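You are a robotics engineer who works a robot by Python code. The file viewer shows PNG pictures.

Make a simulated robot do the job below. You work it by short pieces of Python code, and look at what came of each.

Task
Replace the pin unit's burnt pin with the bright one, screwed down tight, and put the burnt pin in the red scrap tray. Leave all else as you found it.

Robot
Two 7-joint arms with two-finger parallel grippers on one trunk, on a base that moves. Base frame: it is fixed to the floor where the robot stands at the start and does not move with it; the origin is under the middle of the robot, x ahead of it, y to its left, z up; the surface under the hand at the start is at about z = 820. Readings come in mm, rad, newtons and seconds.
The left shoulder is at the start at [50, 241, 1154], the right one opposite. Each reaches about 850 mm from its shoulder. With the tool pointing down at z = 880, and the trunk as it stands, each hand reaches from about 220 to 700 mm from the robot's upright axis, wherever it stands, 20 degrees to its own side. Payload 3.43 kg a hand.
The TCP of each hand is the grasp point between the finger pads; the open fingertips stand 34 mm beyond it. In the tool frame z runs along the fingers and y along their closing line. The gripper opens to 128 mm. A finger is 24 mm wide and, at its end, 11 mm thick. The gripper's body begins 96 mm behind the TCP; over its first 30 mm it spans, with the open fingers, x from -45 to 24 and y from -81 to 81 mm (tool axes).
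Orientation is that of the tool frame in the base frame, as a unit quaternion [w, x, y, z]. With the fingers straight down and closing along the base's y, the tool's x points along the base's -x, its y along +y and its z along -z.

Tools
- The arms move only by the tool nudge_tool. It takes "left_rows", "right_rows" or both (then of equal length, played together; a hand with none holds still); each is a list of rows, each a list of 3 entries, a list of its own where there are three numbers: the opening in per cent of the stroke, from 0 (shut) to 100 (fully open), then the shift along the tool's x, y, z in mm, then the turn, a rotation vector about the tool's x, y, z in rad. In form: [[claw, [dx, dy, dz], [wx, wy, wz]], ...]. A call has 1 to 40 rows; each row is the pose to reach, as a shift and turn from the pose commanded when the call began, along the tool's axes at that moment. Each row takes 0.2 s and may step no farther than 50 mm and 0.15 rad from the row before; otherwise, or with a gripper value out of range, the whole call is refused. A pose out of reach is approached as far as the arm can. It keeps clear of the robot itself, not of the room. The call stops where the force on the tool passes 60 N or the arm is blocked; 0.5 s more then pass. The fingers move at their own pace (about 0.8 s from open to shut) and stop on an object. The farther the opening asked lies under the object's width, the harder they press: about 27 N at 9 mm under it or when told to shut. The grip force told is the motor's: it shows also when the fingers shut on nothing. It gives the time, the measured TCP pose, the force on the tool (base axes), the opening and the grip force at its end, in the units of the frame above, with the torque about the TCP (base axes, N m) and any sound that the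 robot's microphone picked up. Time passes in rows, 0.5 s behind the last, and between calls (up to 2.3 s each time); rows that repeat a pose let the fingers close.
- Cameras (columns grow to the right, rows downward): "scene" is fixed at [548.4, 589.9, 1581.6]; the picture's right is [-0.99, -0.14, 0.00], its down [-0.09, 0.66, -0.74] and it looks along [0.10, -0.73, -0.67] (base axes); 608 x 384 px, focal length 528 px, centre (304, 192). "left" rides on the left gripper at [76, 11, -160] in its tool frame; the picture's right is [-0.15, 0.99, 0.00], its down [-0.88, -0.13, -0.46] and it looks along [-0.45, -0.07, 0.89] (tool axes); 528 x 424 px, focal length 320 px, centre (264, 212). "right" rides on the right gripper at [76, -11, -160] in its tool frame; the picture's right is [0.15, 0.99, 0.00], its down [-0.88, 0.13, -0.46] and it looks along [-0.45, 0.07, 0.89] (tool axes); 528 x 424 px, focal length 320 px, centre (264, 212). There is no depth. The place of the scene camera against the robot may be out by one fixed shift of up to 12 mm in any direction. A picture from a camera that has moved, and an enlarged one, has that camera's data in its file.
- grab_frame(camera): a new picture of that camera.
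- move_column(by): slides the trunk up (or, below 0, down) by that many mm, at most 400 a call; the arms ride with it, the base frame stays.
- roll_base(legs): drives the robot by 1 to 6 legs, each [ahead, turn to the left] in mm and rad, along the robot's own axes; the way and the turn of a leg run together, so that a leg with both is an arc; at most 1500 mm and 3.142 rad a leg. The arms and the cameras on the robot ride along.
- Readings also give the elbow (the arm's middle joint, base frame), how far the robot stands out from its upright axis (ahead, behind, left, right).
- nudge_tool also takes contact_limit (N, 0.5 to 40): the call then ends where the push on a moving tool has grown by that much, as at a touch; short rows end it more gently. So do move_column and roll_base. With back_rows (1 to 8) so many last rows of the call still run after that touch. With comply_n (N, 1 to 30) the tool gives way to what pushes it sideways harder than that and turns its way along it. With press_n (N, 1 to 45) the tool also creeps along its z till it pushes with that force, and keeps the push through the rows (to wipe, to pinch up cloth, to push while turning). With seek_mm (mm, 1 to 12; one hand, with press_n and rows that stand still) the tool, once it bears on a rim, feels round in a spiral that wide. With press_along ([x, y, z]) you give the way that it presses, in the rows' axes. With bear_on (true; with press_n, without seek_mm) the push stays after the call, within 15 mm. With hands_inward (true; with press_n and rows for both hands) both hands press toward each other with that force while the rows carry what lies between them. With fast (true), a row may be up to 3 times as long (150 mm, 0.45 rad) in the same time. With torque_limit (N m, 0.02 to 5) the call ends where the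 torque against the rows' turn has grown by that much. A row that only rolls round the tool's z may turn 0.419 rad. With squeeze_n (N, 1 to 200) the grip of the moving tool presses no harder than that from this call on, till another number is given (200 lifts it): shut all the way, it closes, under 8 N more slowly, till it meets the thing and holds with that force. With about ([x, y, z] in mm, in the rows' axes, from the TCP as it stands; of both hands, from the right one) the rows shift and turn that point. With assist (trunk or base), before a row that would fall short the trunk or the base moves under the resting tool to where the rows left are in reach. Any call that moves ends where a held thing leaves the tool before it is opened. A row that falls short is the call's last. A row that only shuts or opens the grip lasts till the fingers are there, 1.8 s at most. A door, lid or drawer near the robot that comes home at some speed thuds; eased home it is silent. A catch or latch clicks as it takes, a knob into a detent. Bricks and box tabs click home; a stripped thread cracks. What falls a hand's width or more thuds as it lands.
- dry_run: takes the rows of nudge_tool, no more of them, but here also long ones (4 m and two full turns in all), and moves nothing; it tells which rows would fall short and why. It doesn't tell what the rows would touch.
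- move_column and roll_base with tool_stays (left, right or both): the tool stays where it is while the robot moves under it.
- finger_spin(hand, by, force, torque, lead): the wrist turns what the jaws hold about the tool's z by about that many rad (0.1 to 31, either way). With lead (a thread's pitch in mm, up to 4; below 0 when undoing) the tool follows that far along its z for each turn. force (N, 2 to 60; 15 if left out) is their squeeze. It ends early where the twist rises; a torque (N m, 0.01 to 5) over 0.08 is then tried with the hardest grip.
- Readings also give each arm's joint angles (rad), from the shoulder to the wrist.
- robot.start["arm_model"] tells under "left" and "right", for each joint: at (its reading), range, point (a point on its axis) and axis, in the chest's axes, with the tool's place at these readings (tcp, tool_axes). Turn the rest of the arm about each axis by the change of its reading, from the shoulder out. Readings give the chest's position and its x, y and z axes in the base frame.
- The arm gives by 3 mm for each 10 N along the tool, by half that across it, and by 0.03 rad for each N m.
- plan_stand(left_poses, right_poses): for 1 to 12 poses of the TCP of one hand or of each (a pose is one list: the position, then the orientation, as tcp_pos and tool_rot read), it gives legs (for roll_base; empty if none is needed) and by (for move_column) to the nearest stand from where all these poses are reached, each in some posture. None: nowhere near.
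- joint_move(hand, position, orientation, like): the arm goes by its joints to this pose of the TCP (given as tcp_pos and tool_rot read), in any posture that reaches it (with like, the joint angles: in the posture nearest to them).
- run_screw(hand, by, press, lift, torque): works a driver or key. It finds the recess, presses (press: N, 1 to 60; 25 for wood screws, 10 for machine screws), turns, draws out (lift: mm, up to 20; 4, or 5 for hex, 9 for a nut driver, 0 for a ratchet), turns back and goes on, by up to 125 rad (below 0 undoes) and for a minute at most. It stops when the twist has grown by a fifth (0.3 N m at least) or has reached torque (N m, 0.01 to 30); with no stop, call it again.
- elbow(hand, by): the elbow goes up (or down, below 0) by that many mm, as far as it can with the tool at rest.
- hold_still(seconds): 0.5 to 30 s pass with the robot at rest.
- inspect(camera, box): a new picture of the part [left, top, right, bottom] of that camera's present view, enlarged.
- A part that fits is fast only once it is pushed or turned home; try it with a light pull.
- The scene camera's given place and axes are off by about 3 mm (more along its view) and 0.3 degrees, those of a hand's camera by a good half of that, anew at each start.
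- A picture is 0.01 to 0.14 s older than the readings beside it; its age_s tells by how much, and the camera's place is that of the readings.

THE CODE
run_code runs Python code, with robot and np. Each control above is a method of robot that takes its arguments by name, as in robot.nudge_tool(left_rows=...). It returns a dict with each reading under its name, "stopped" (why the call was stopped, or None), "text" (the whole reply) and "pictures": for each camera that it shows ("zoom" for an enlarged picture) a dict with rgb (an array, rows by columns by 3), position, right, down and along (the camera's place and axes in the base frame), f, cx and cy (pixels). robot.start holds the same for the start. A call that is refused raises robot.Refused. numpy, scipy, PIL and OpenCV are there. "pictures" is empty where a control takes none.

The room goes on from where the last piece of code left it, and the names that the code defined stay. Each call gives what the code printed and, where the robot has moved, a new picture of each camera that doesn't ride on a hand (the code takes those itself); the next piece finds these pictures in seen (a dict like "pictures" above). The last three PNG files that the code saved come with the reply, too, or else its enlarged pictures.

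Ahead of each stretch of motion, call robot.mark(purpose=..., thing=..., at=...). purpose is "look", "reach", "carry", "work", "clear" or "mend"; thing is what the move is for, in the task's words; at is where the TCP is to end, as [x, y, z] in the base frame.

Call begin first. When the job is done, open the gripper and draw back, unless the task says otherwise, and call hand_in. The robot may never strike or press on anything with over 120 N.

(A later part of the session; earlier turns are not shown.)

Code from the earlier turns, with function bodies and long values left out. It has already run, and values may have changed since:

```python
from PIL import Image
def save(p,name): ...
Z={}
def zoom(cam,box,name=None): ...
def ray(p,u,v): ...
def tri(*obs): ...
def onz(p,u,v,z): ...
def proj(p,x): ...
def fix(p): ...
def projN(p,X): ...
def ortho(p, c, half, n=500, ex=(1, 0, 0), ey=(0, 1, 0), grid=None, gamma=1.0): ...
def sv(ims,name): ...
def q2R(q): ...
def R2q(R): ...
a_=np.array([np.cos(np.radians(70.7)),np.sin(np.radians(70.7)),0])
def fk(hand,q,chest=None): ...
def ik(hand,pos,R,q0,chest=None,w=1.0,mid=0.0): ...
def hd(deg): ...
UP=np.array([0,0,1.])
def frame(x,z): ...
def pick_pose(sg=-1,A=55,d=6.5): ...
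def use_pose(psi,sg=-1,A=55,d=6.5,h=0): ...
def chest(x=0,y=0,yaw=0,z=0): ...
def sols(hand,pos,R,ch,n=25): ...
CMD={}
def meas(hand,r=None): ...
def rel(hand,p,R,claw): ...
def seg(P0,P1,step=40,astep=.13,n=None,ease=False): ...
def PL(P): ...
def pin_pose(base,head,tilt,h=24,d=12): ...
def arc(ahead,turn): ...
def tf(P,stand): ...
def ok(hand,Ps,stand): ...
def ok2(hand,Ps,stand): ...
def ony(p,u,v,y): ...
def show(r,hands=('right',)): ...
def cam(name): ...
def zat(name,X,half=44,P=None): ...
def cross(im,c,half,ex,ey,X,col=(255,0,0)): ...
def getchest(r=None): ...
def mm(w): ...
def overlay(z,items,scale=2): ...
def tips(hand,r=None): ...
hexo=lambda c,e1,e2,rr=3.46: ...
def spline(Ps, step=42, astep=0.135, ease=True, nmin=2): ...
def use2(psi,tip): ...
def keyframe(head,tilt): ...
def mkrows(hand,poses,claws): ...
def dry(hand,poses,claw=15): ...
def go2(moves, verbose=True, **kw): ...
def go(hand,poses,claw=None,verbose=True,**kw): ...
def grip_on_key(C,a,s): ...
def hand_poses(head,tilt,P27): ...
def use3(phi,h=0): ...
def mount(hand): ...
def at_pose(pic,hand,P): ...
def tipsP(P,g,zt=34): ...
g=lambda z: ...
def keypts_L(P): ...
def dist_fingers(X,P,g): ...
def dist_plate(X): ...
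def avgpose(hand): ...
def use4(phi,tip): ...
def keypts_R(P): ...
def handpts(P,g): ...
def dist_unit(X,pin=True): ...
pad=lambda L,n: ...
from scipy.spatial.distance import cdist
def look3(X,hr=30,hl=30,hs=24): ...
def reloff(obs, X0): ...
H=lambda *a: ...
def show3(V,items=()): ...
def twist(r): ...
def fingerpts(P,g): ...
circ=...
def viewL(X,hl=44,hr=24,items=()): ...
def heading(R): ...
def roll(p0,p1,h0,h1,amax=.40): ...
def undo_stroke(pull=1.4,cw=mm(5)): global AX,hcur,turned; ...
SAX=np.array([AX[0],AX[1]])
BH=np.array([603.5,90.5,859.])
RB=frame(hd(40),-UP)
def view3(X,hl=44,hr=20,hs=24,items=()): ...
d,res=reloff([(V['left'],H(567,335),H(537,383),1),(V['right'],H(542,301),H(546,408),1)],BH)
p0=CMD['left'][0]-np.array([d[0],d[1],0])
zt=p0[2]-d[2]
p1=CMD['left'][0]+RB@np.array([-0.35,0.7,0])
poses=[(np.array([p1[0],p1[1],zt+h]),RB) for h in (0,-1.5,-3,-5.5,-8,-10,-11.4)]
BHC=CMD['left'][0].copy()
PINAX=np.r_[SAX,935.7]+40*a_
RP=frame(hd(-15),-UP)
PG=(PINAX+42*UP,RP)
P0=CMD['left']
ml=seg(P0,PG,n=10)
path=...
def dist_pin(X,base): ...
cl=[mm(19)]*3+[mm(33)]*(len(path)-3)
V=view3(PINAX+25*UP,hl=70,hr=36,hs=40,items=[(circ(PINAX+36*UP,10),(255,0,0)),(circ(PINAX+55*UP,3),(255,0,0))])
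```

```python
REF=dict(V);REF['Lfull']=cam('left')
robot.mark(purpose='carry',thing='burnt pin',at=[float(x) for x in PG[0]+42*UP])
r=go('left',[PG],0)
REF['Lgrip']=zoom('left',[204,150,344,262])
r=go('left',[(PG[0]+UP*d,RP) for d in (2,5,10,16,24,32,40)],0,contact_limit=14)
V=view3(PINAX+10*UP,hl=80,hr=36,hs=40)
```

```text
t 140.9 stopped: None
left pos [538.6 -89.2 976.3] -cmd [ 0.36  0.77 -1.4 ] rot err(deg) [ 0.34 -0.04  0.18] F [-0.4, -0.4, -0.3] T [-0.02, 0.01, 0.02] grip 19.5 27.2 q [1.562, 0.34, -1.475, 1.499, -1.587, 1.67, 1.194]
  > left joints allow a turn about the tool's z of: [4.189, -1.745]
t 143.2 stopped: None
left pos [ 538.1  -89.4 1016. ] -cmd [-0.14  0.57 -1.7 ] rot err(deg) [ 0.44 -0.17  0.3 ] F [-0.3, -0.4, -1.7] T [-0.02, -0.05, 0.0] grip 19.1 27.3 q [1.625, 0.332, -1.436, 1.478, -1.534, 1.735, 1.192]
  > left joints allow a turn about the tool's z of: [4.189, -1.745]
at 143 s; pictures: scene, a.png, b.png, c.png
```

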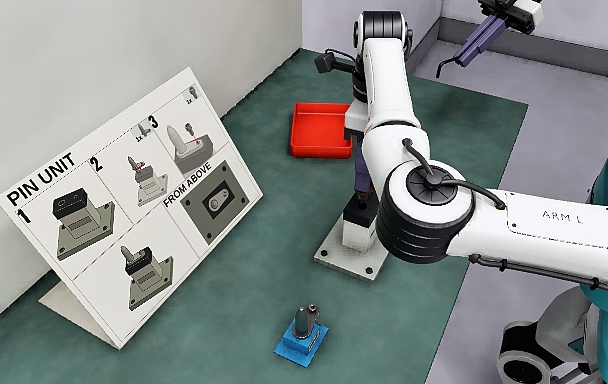

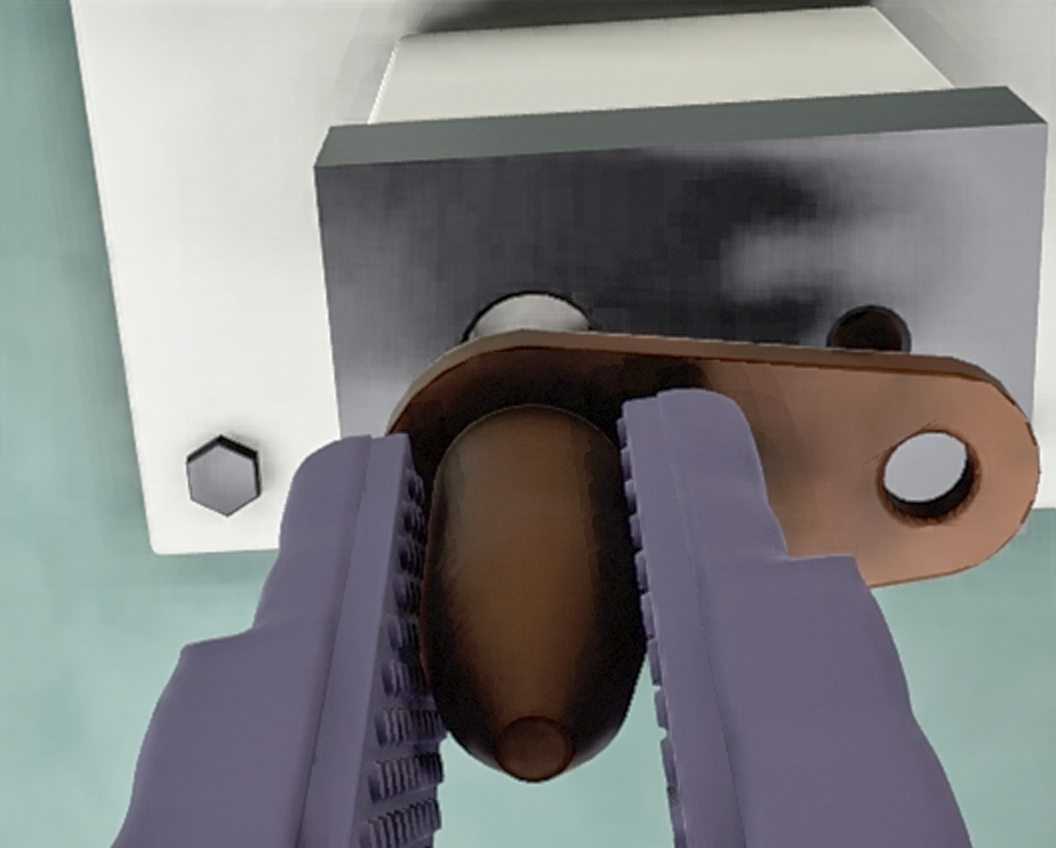

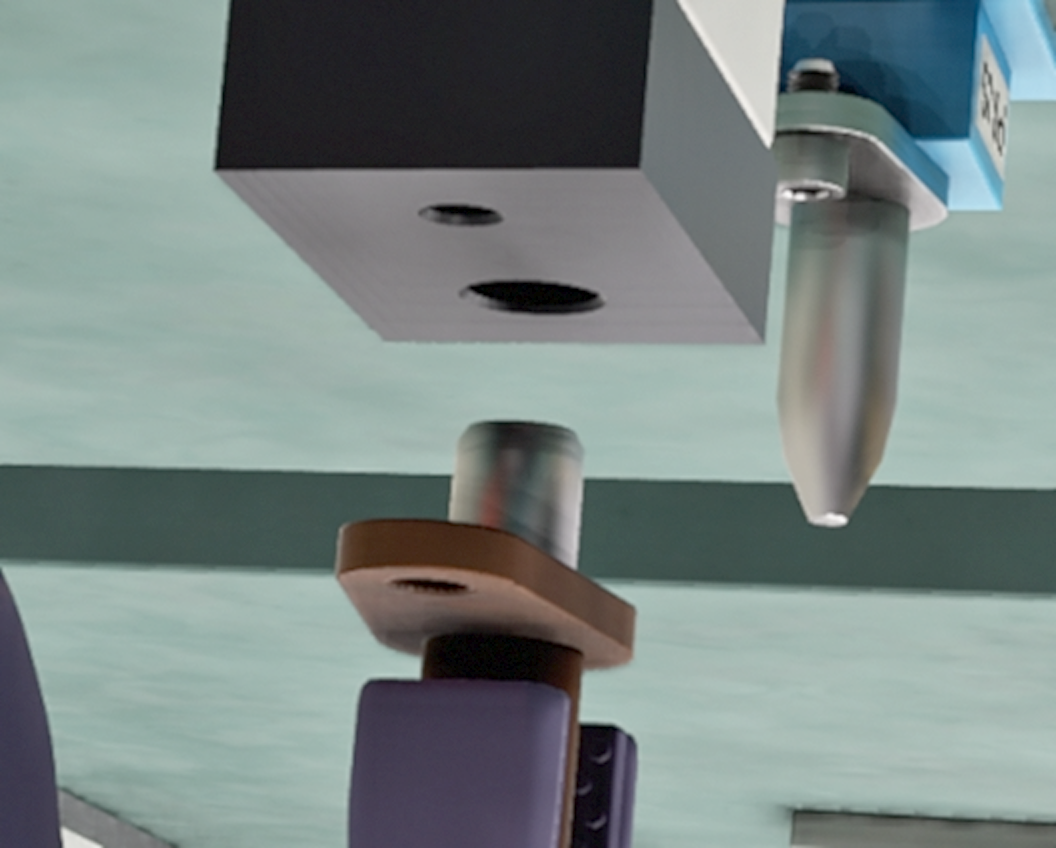

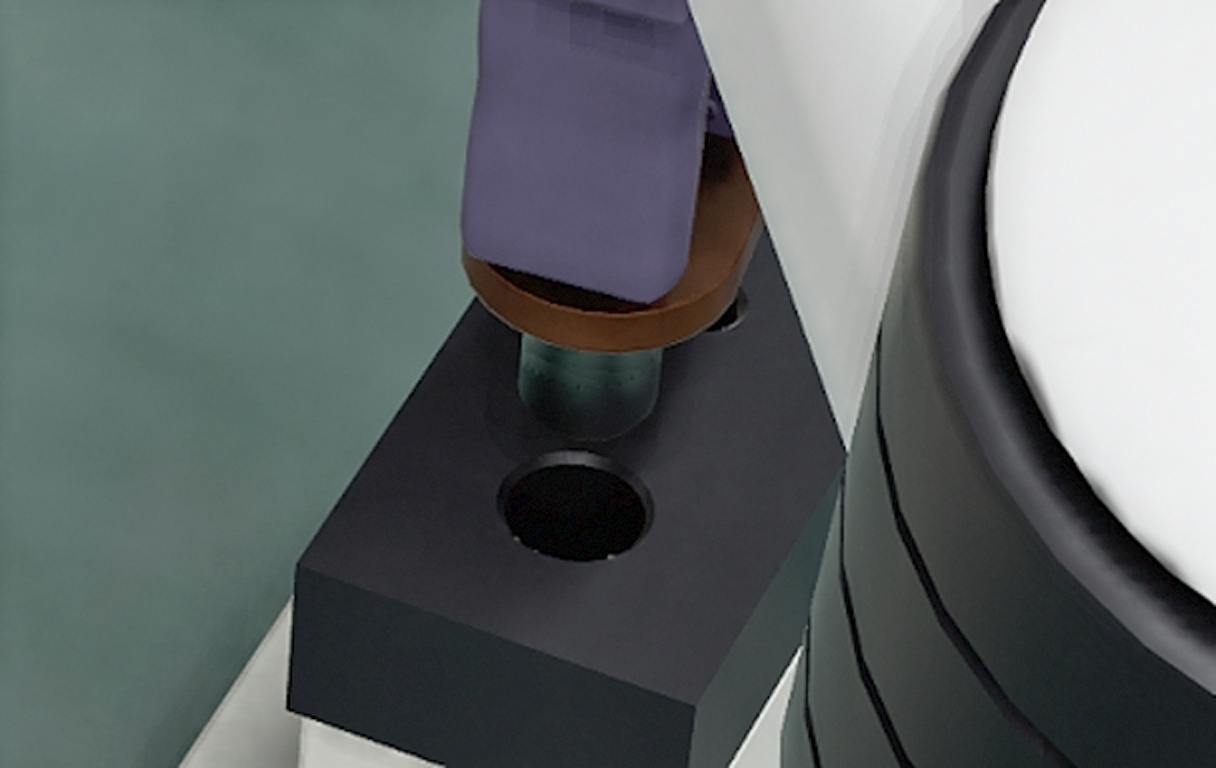

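```python
REF2=dict(V)
R11=at_pose(cam('right'),'right',CMD['right'])
Z['tr']=at_pose(zoom('right',[50,0,230,144]),'right',CMD['right'])
rim=[onz(Z['st'],*uv,850) for uv in [(172,62),(440,68),(446,275),(150,266)]]
Image.fromarray(overlay(Z['tr'],[(rim,(0,255,0)),([x-28*UP for x in rim],(0,255,255))])).save('a.png')
def tray_pose(end,head,tilt):
    t=np.radians(tilt);z=np.sin(t)*hd(head)-np.cos(t)*UP;R=frame(hd(head),z);return np.array(end)-70*z,R
def pinpts(P,flagdir):
    Y=[np.array([0,0,z])+rr*hd(k) for z,rr in ((70,8),(48,15),(42,15),(20,10),(5,10),(-13,3)) for k in range(0,360,45)]
    Y+=[np.array([0,0,z])+40*flagdir+10*hd(k) for z in (42,48) for k in range(0,360,45)]
    return P[0]+np.array(Y)@P[1].T
FD=RP.T@(-a_)
for end,head,tilt in [((655,-450,833),-60,55),((650,-440,833),-58,55),((648,-440,833),-55,58)]:
    PT=tray_pose(end,head,tilt);P0=CMD['left'];ml=seg(P0,PT,n=10)
    path=spline([P0,(np.array([560,-190,1018.]),ml[2][1]),(np.array([595,-320,965.]),ml[7][1]),(PT[0]+np.array([-3,6,35]),PT[1]),PT],step=42)
    print(PT[0],len(path),pinpts(PT,FD)[:,2].min(),dry('left',path,0))
print([round(dist_unit(np.vstack([pinpts(P,FD),handpts(P,20)]),pin=False)) for P in path])
print([round(cdist(np.vstack([pinpts(P,FD),handpts(P,20)]),np.vstack([keypts_R(CMD['right']),handpts(CMD['right'],6)])).min()) for P in path])
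```

```text
[ 626.33 -400.34  873.15] 13 826.4467836456881 every row is in reach
[ 619.61 -391.37  873.15] 13 826.4467836456881 every row is in reach
[ 613.95 -391.37  870.09] 13 826.2156152307485 every row is in reach
[12, 12, 22, 53, 76, 99, 102, 85, 81, 69, 44, 19, 6]
[271, 254, 230, 209, 190, 172, 155, 140, 128, 116, 109, 112, 115]
at 143 s; pictures: scene, a.png
```

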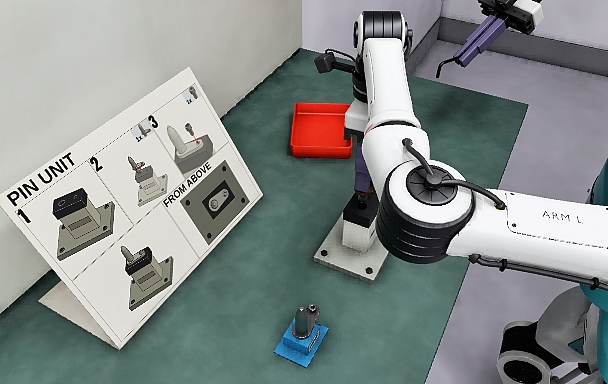

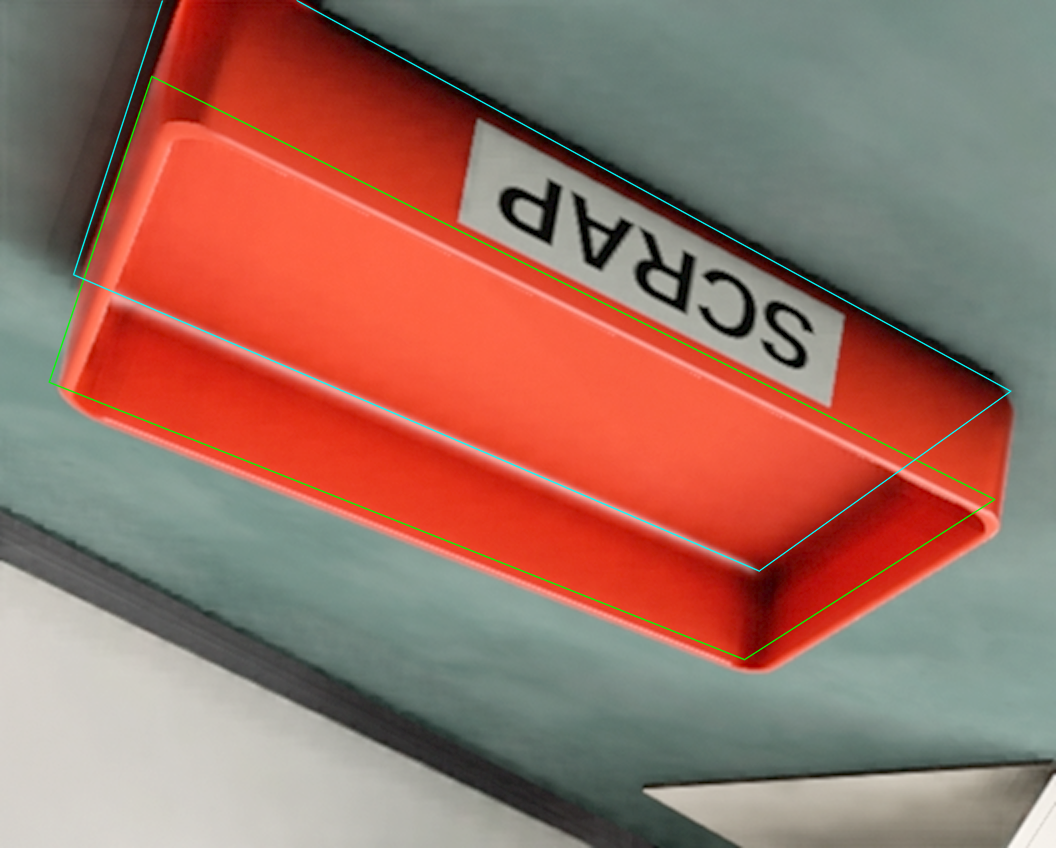

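```python
PT=tray_pose((655,-450,842),-60,55);P0=CMD['left'];ml=seg(P0,PT,n=10)
path=spline([P0,(np.array([560,-190,1020.]),ml[2][1]),(np.array([597,-325,968.]),ml[7][1]),(PT[0]+np.array([-3,6,30]),PT[1]),PT],step=40)
print(dry('left',path,0))
robot.mark(purpose='carry',thing='burnt pin to the red scrap tray',at=[float(x) for x in PT[0]-12*UP])
r=go('left',path,0)
if not r['stopped']:
    r=go('left',[(PT[0]-UP*d,PT[1]) for d in (4,8,11,13,15,17)],0,contact_limit=2.5)
    if r['stopped']: CMD['left']=(np.array([PT[0][0],PT[0][1],CMD['left'][0][2]]),PT[1])
save(cam('left'),'a.png');save(zoom('right',[50,0,260,168]),'b.png')
```

```text
every row is in reach
t 146.2 stopped: None
left pos [ 627.  -398.5  880. ] -cmd [ 0.67  1.84 -2.15] rot err(deg) [0.09 0.04 0.4 ] F [-0.3, -0.3, -2.0] T [0.06, 0.0, 0.01] grip 19.0 27.0 q [1.251, -0.262, -1.649, 0.625, -2.129, 0.401, 0.443]
  > left joints allow a turn about the tool's z of: [1.92, -1.396]
t 147.7 stopped: stopped in row 5 (left hand): the force on the tool changed by as much as was asked; the commanded pose now lies on the row's line, as far along as the tool got
left pos [ 627.6 -399.   870. ] -cmd [1.27 1.34 4.85] rot err(deg) [0.02 0.02 0.22] F [-0.8, 0.1, -0.4] T [-0.03, -0.04, -0.02] grip 19.0 27.4 q [1.23, -0.281, -1.651, 0.576, -2.107, 0.372, 0.403]
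  > left joints allow a turn about the tool's z of: [1.396, -0.698]
  > stopped in row 5 (left hand): the force on the tool changed by as much as was asked; the commanded pose now lies on the row's line, as far along as the tool got
at 148 s; pictures: scene, a.png, b.png
```

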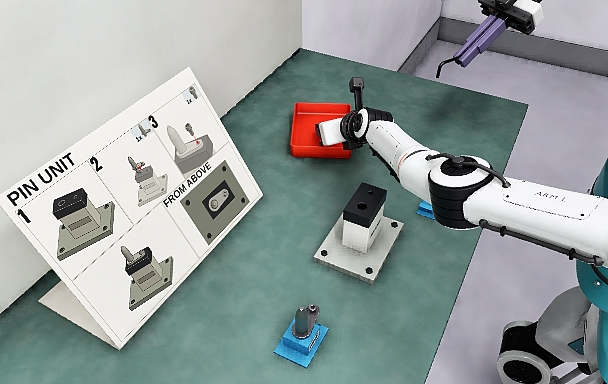

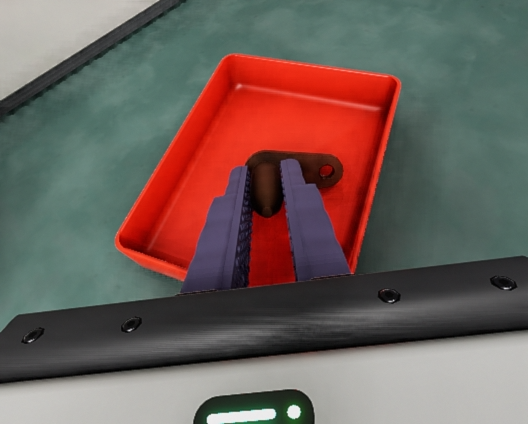

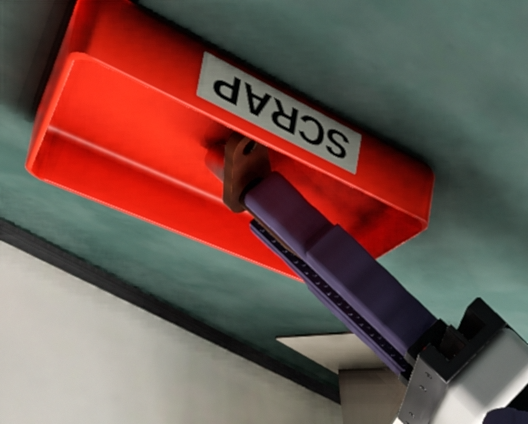

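```python
P0=CMD['left']
robot.mark(purpose='clear',thing='burnt pin',at=[float(x) for x in P0[0]-30*P0[1][:,2]+25*UP])
r=go('left',[P0],mm(33))
save(cam('left'),'a.png');save(zoom('right',[50,0,260,168]),'b.png')
BAX=BHC+40*a_;BG=(BAX+42*UP,RP);ml=seg(P0,BG,n=10)
path=spline([P0,(P0[0]-30*P0[1][:,2]+30*UP,P0[1]),(np.array([592,-250,1005.]),ml[3][1]),(np.array([595,-70,1020.]),ml[7][1]),(np.array([611,85,985.]),RP),(BAX+np.array([0,0,98]),RP),BG],step=44)
print(len(path),[(round(dist_unit(handpts(P,33),pin=False)),round(dist_pin(fingerpts(P,33),BAX))) for P in path]);print(dry('left',path))
```

```text
t 148.5 stopped: None
left pos [ 627.7 -399.2  870.1] -cmd [1.37 1.14 0.1 ] rot err(deg) [0.24 0.08 0.2 ] F [-0.2, 0.3, -0.1] T [0.0, 0.01, -0.01] grip 33.1 0.1 q [1.232, -0.284, -1.651, 0.571, -2.1, 0.377, 0.394]
  > left joints allow a turn about the tool's z of: [1.396, -0.698]
18 [(33, 476), (58, 470), (87, 448), (98, 419), (104, 389), (112, 356), (90, 320), (71, 283), (58, 246), (52, 204), (49, 164), (58, 125), (86, 86), (120, 51), (120, 28), (87, 11), (59, 7), (45, 7)]
every row is in reach
at 149 s; pictures: scene, a.png, b.png
```

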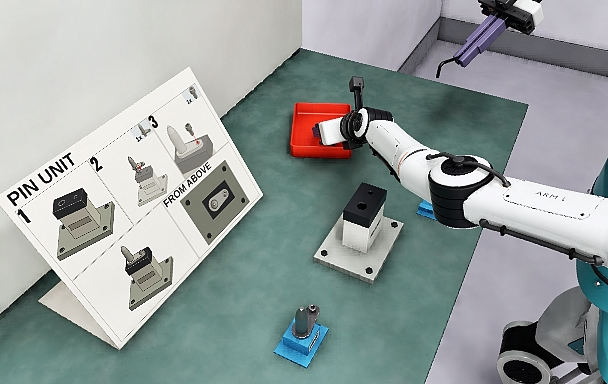

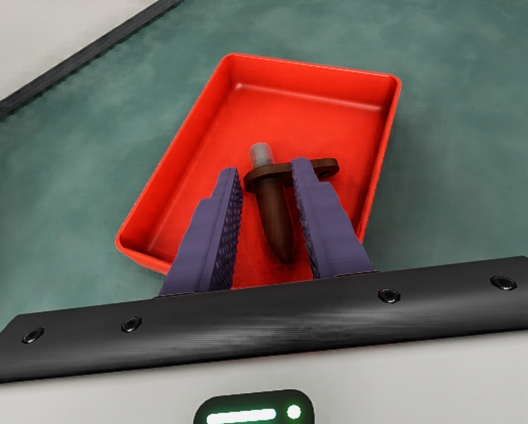

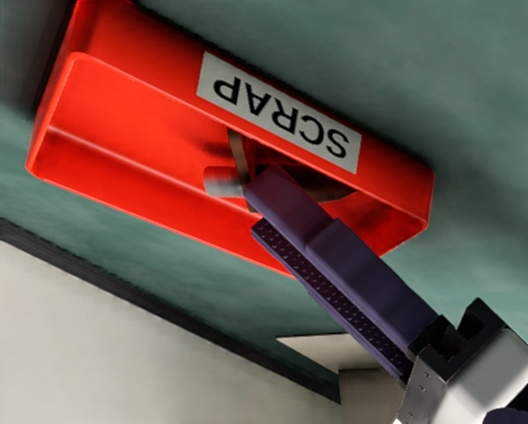

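```python
robot.mark(purpose='reach',thing='bright pin',at=[float(x) for x in BG[0]])
r=go('left',path,mm(33))
V=view3(BAX+25*UP,hl=70,hr=26,hs=40,items=[(circ(BAX+36*UP,10),(255,0,0)),(circ(BAX+55*UP,3),(255,0,0))])
```

```text
t 152.5 stopped: None
left pos [617.2 128.1 902. ] -cmd [-0.03  2.36  1.74] rot err(deg) [ 0.45 -0.06  0.3 ] F [0.1, 0.1, 0.6] T [0.0, -0.04, 0.01] grip 33.1 0.0 q [1.436, 0.89, -1.532, 1.597, -1.662, 1.515, 0.744]
  > left joints allow a turn about the tool's z of: [3.665, -2.269]
at 153 s; pictures: scene, a.png, b.png, c.png
```

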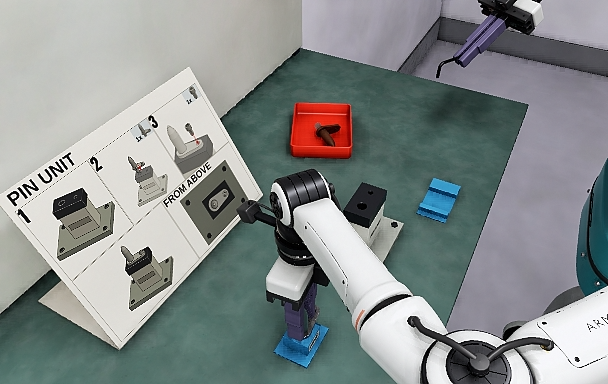

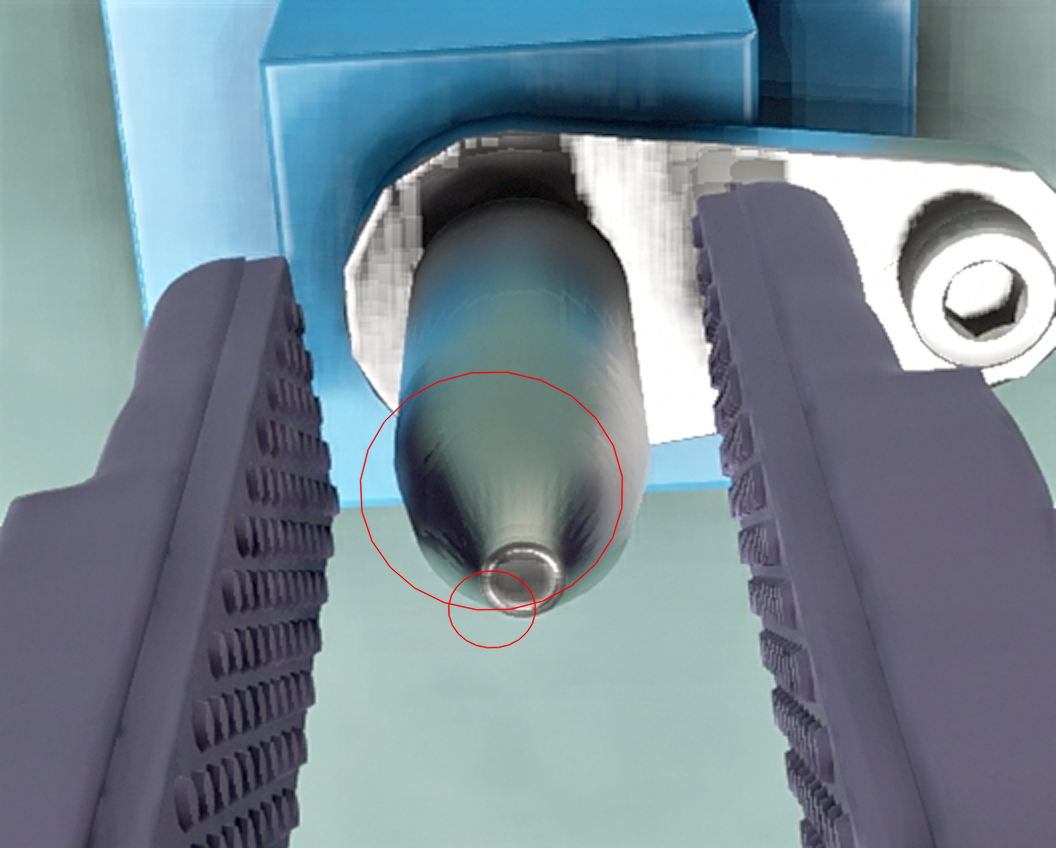

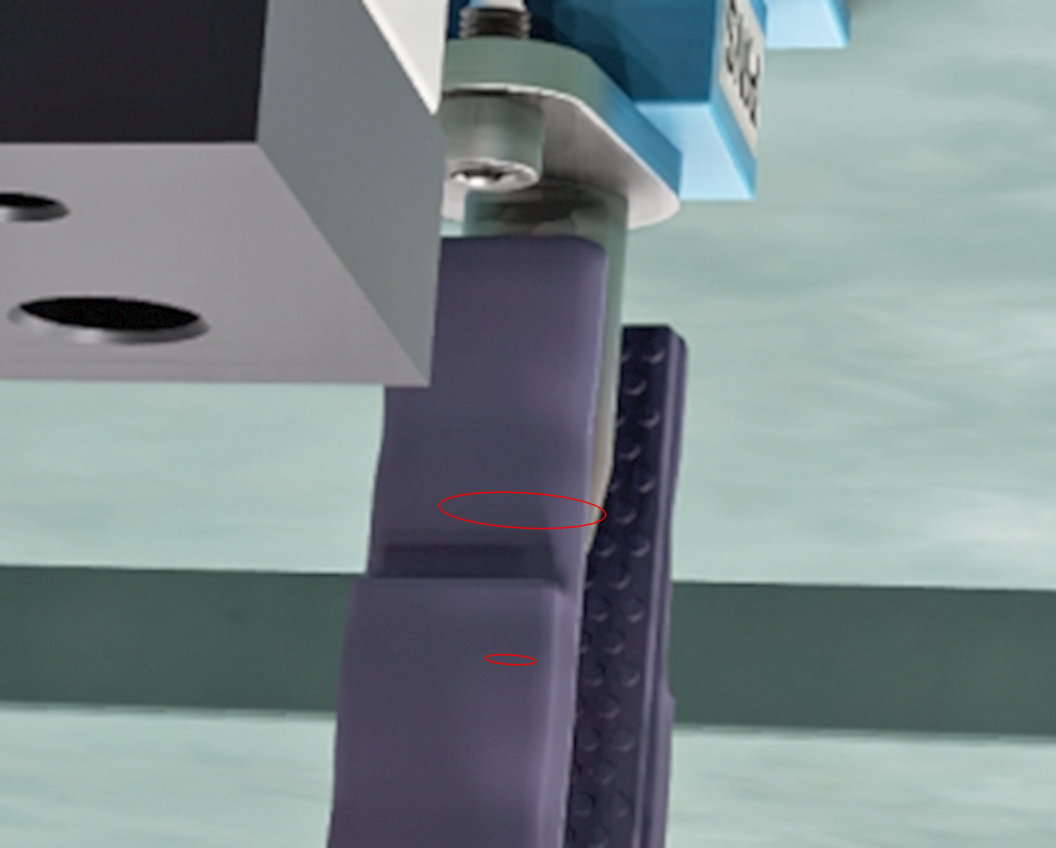

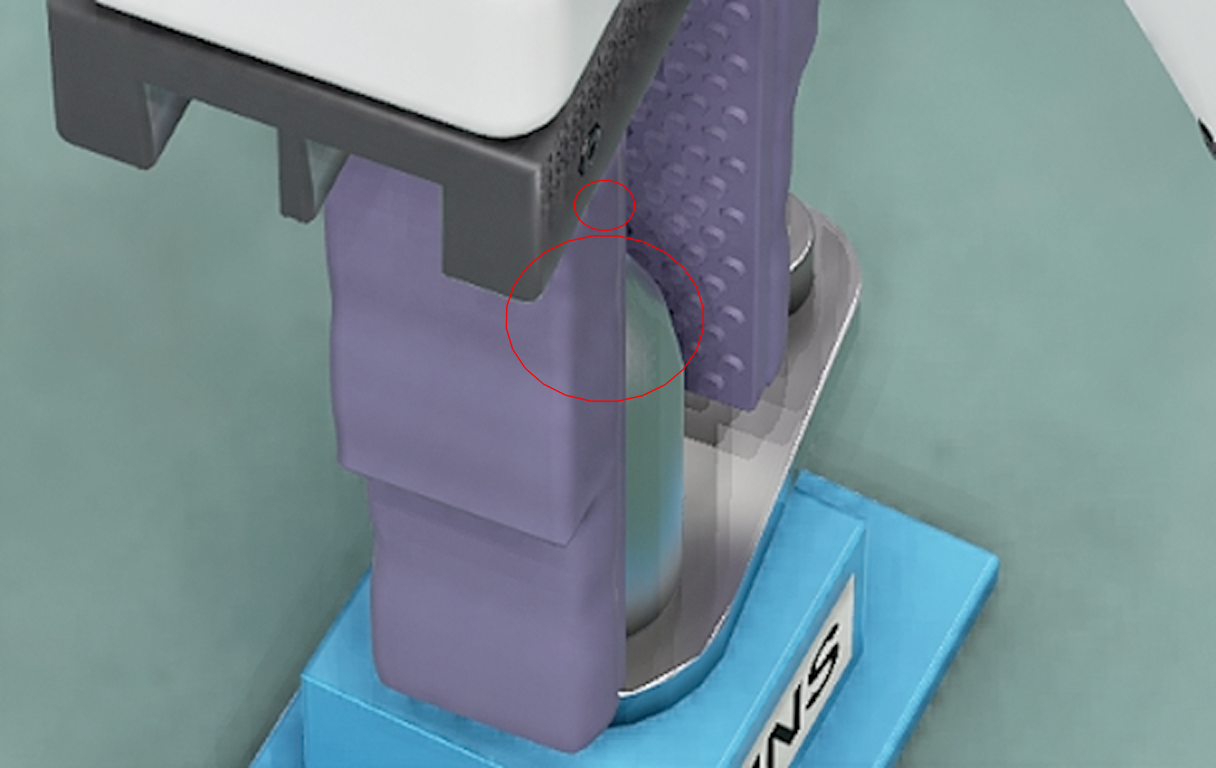

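```python
BG2=(BG[0]+RP@np.array([0.8,0.8,2.6]),RP)
r=go('left',[BG2,BG2,BG2],[mm(28),mm(28),0])
zg=zoom('left',[204,150,344,262]);sv([g(REF['Lgrip']),g(zg)],'a.png')
robot.mark(purpose='carry',thing='bright pin',at=[float(x) for x in PG[0]])
r=go('left',[(BG2[0]+UP*d,RP) for d in (2,5,10,16,24,32)],0,contact_limit=10)
zg=zoom('left',[204,150,344,262]);sv([g(zg),g(zat('right',BAX+25*UP,36))],'b.png')
```

```text
t 153.5 stopped: None
left pos [617.3 126.6 899.2] -cmd [-0.49  1.84  1.54] rot err(deg) [ 0.45 -0.06  0.3 ] F [-0.1, 1.5, 0.2] T [-0.03, -0.03, 0.02] grip 19.3 27.3 q [1.435, 0.883, -1.532, 1.587, -1.663, 1.511, 0.742]
  > left joints allow a turn about the tool's z of: [3.665, -2.269]
t 155.4 stopped: None
left pos [617.3 126.1 930.8] -cmd [-0.49  1.34  1.14] rot err(deg) [ 0.45 -0.06  0.3 ] F [-0.7, 0.8, -3.2] T [0.01, 0.0, 0.0] grip 19.3 26.9 q [1.484, 0.888, -1.504, 1.599, -1.63, 1.58, 0.744]
  > left joints allow a turn about the tool's z of: [3.665, -2.269]
at 155 s; pictures: scene, a.png, b.png
```

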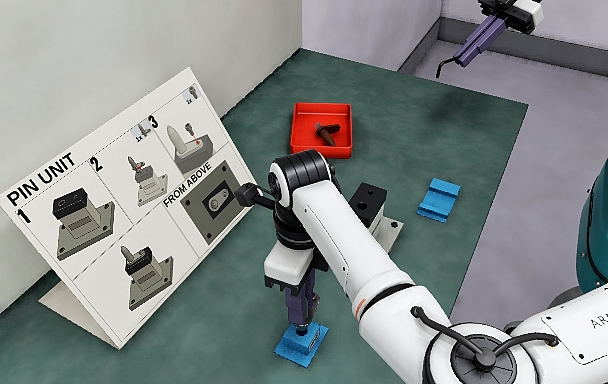

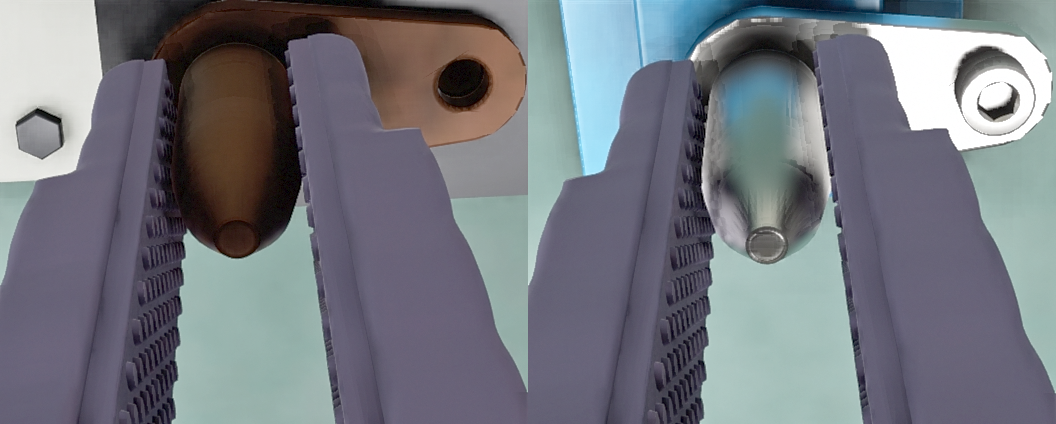

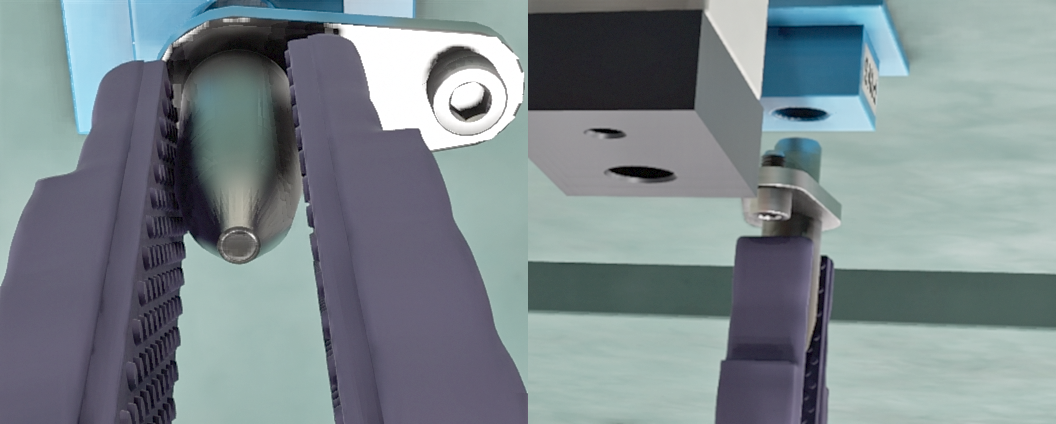

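```python
PI=PG[0]+RP@np.array([0.8,0,0])
P0=CMD['left'];Pe=(PI+26*UP,RP)
path=spline([P0,(np.array([606,95,1000.]),RP),(np.array([575,10,1026.]),RP),(PI+np.array([3,9,44]),RP),Pe],step=30)
print(len(path),[round(dist_unit(pinpts(P,FD),pin=False)) for P in path])
r=go('left',path,0)
V=view3(PINAX+0*UP,hl=80,hr=24,hs=28)
```

```text
12 [49, 68, 95, 114, 91, 69, 51, 42, 22, 17, 7, 0]
t 158.1 stopped: None
left pos [ 538.9  -90.9 1003.4] -cmd [-0.12 -0.72 -0.3 ] rot err(deg) [ 0.23 -0.03  0.3 ] F [-0.2, 0.1, -2.3] T [-0.01, -0.01, 0.03] grip 19.3 27.0 q [1.607, 0.335, -1.459, 1.485, -1.55, 1.7, 1.19]
  > left joints allow a turn about the tool's z of: [4.189, -1.745]
at 158 s; pictures: scene, a.png, b.png, c.png
```

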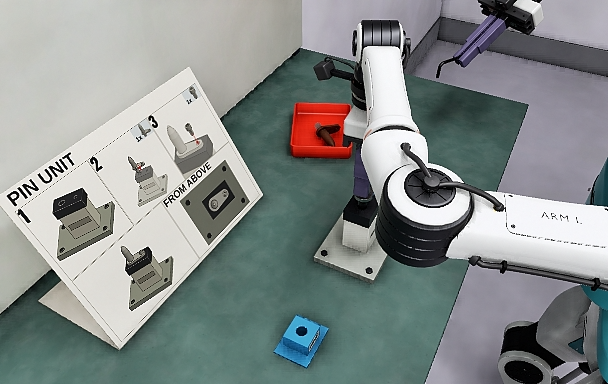

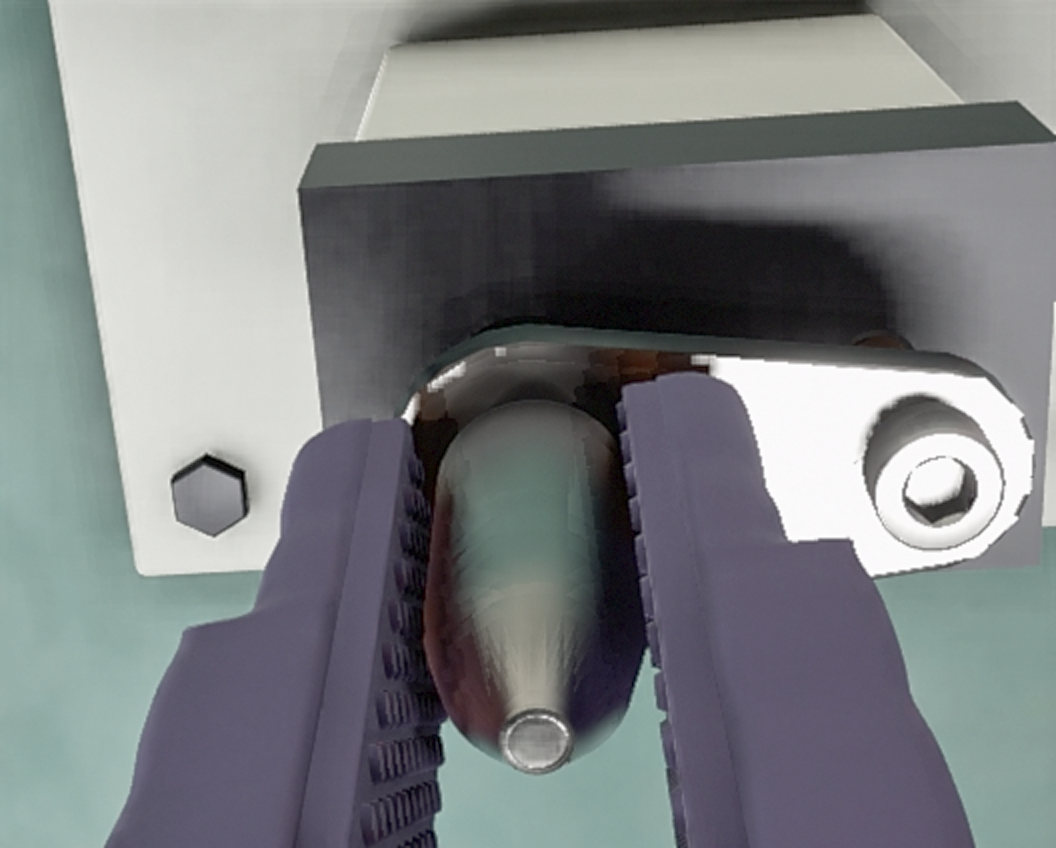

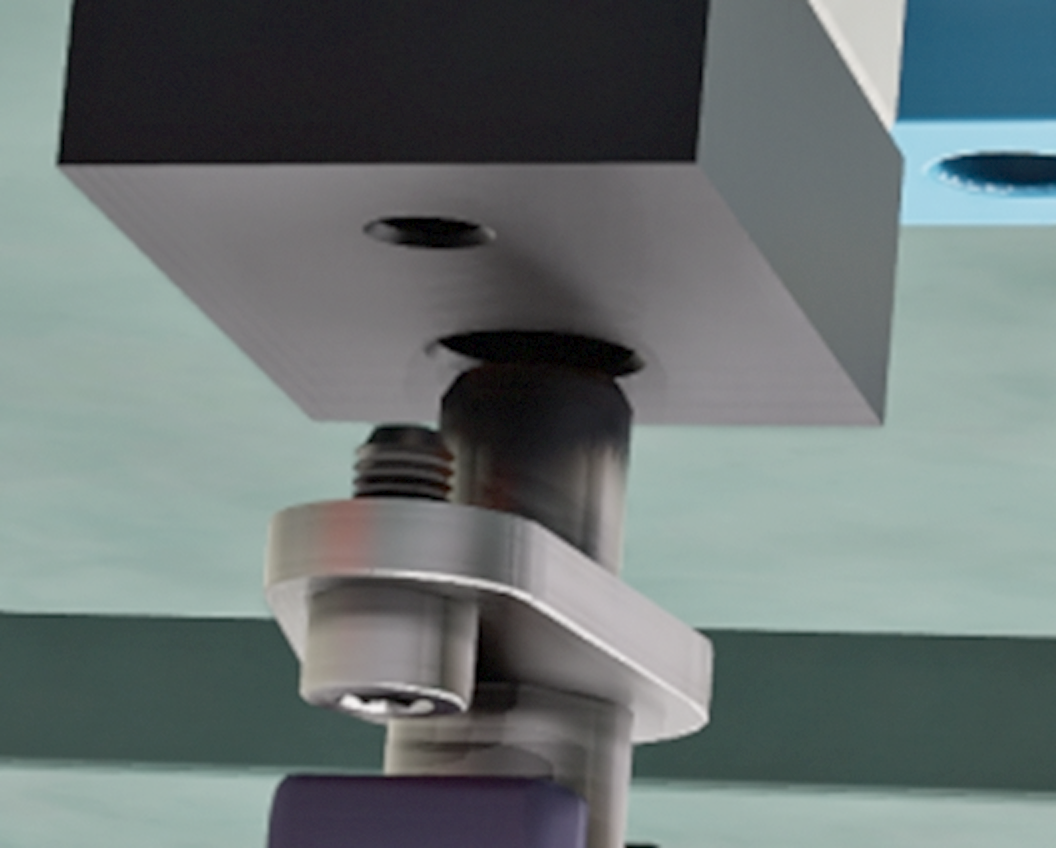

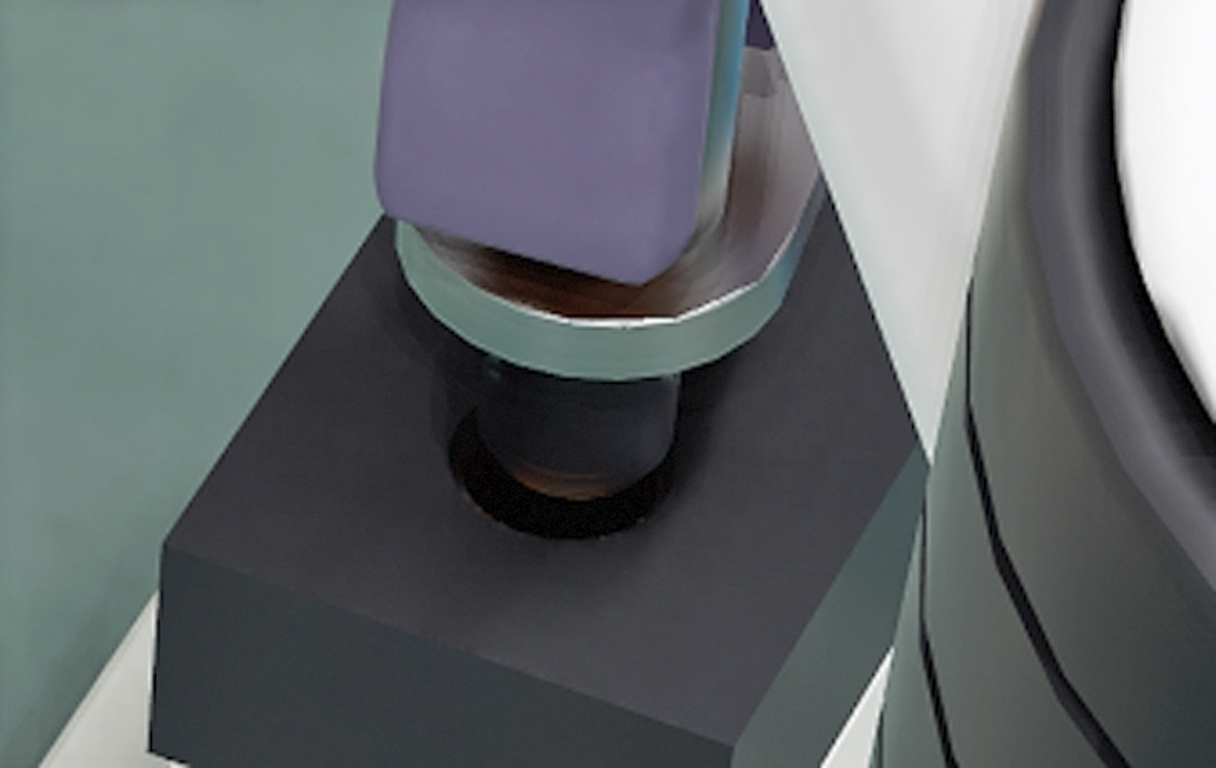

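```python
bore=tri((V['right'],*H(535,355)),(V['scene'],*H(563,458)))[0];print(bore)
def at_depth(p,uv,X):   # point on the pixel's ray at the same height as X
    return onz(p,uv[0],uv[1],X[2])
bR=onz(V['right'],*H(535,355),929.7);tR=onz(V['right'],*H(429,232),929.7);bS=onz(V['scene'],*H(563,458),927.3)
print(bR,tR,bS)
def stack(b,hs,rr,col): return [(circ(b+h*UP,rr),col) for h in hs]
Image.fromarray(overlay(V['right'],stack(bR,[0],9.3,(255,0,0))+stack(bR,[5,12],8,(0,255,0))+stack(tR,[19,22],4,(0,255,0))+stack(tR,[26,32],10,(0,255,255))+stack(bR,[26,32],16,(0,255,255)))).save('a.png')
Image.fromarray(overlay(V['scene'],stack(bS,[0],9.3,(255,0,0))+stack(bS,[5],8,(0,255,0))+stack(bS,[26,32],16,(0,255,255)))).save('b.png')
```

```text
[540.9  -87.15 928.76]
[538.36 -90.56 929.7 ] [ 525.35 -127.16  929.7 ] [541.12 -88.95 927.3 ]
at 158 s; pictures: a.png, b.png
```

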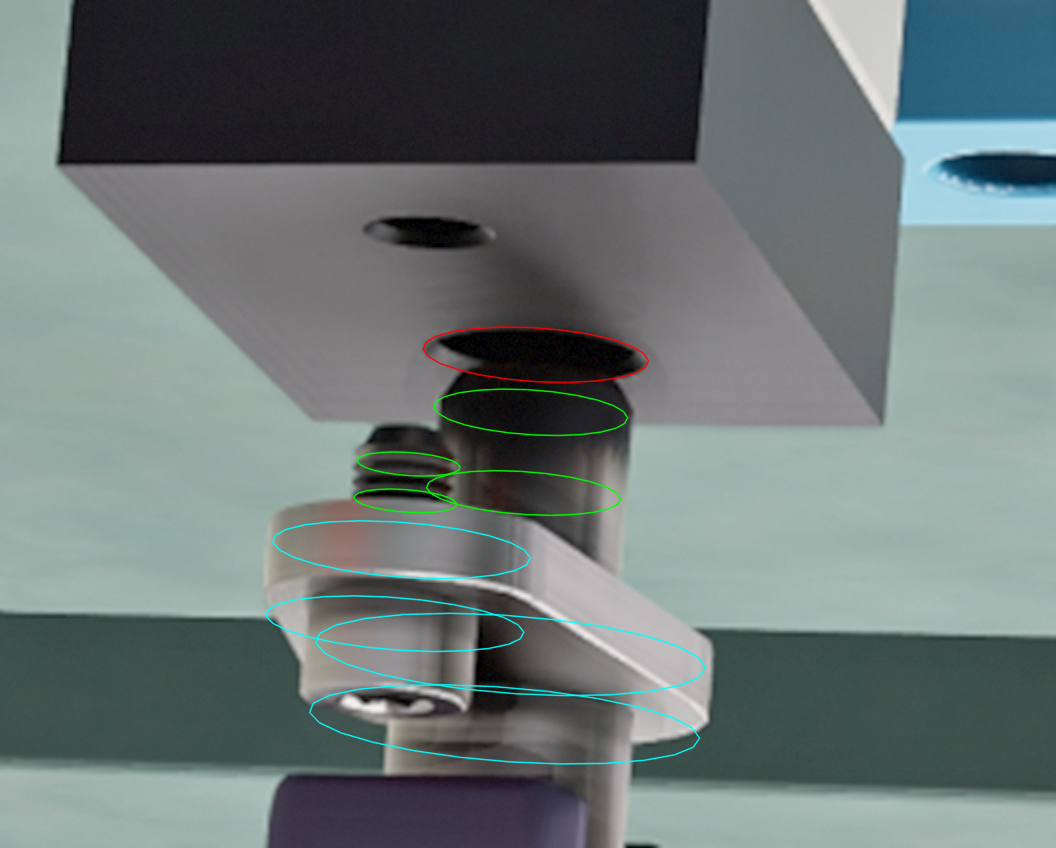

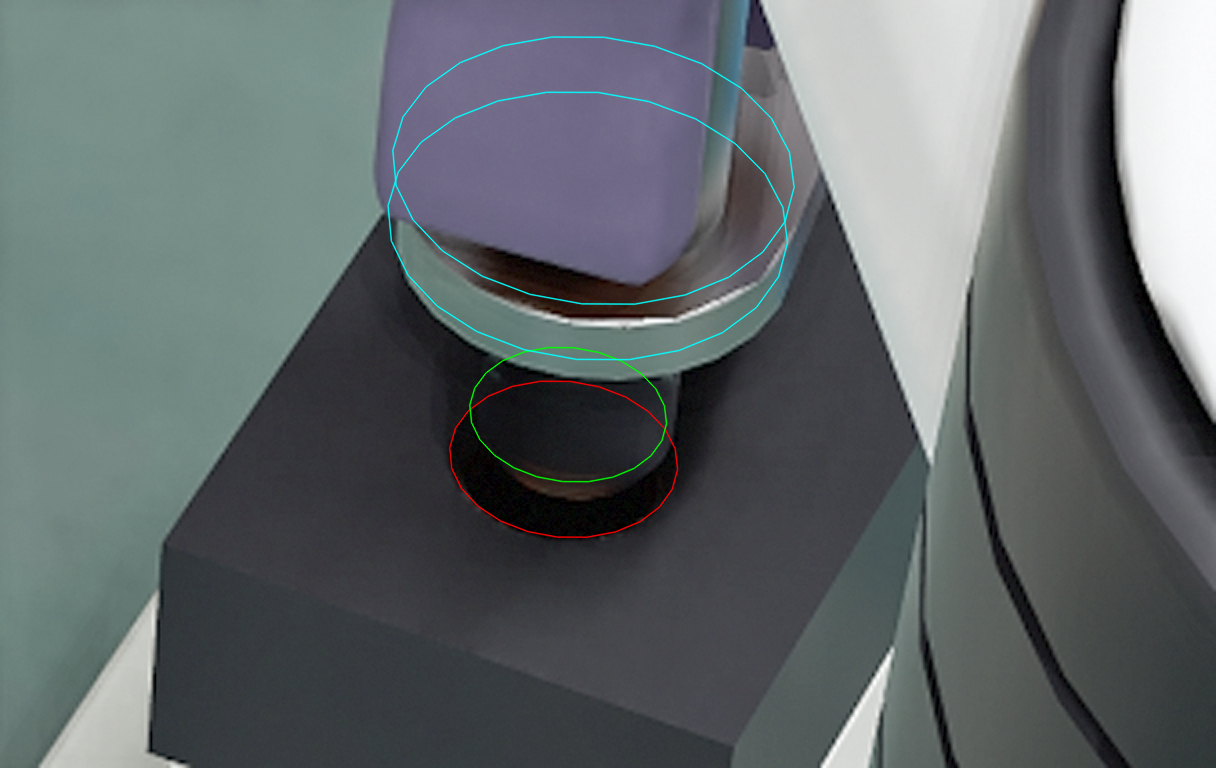

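```python
RP2=frame(hd(-15.5),-UP);p0=CMD['left'][0]+np.array([0.6,-0.05,0])
robot.mark(purpose='carry',thing='bright pin into the pin unit',at=[float(x) for x in p0-24*UP])
r=go('left',[(p0-UP*d,RP2) for d in (1,2.5,4,6,9,12,15,17,19,21,23,24,25,26,27,28)],0,contact_limit=7)
if r['stopped']: CMD['left']=(np.array([p0[0],p0[1],CMD['left'][0][2]]),RP2)
V=view3(PINAX-10*a_,hl=80,hr=24,hs=28)
```

```text
t 162.1 stopped: stopped in row 16 (left hand): the force on the tool changed by as much as was asked; the commanded pose now lies on the row's line, as far along as the tool got
left pos [539.6 -91.5 978.7] -cmd [-0.02 -1.27  3.  ] rot err(deg) [0.13 0.1  0.21] F [0.5, -0.1, -2.1] T [0.01, 0.02, 0.03] grip 19.2 27.3 q [1.567, 0.342, -1.482, 1.494, -1.583, 1.662, 1.18]
  > left joints allow a turn about the tool's z of: [4.189, -1.745]
  > stopped in row 16 (left hand): the force on the tool changed by as much as was asked; the commanded pose now lies on the row's line, as far along as the tool got
at 162 s; pictures: scene, a.png, b.png, c.png
```

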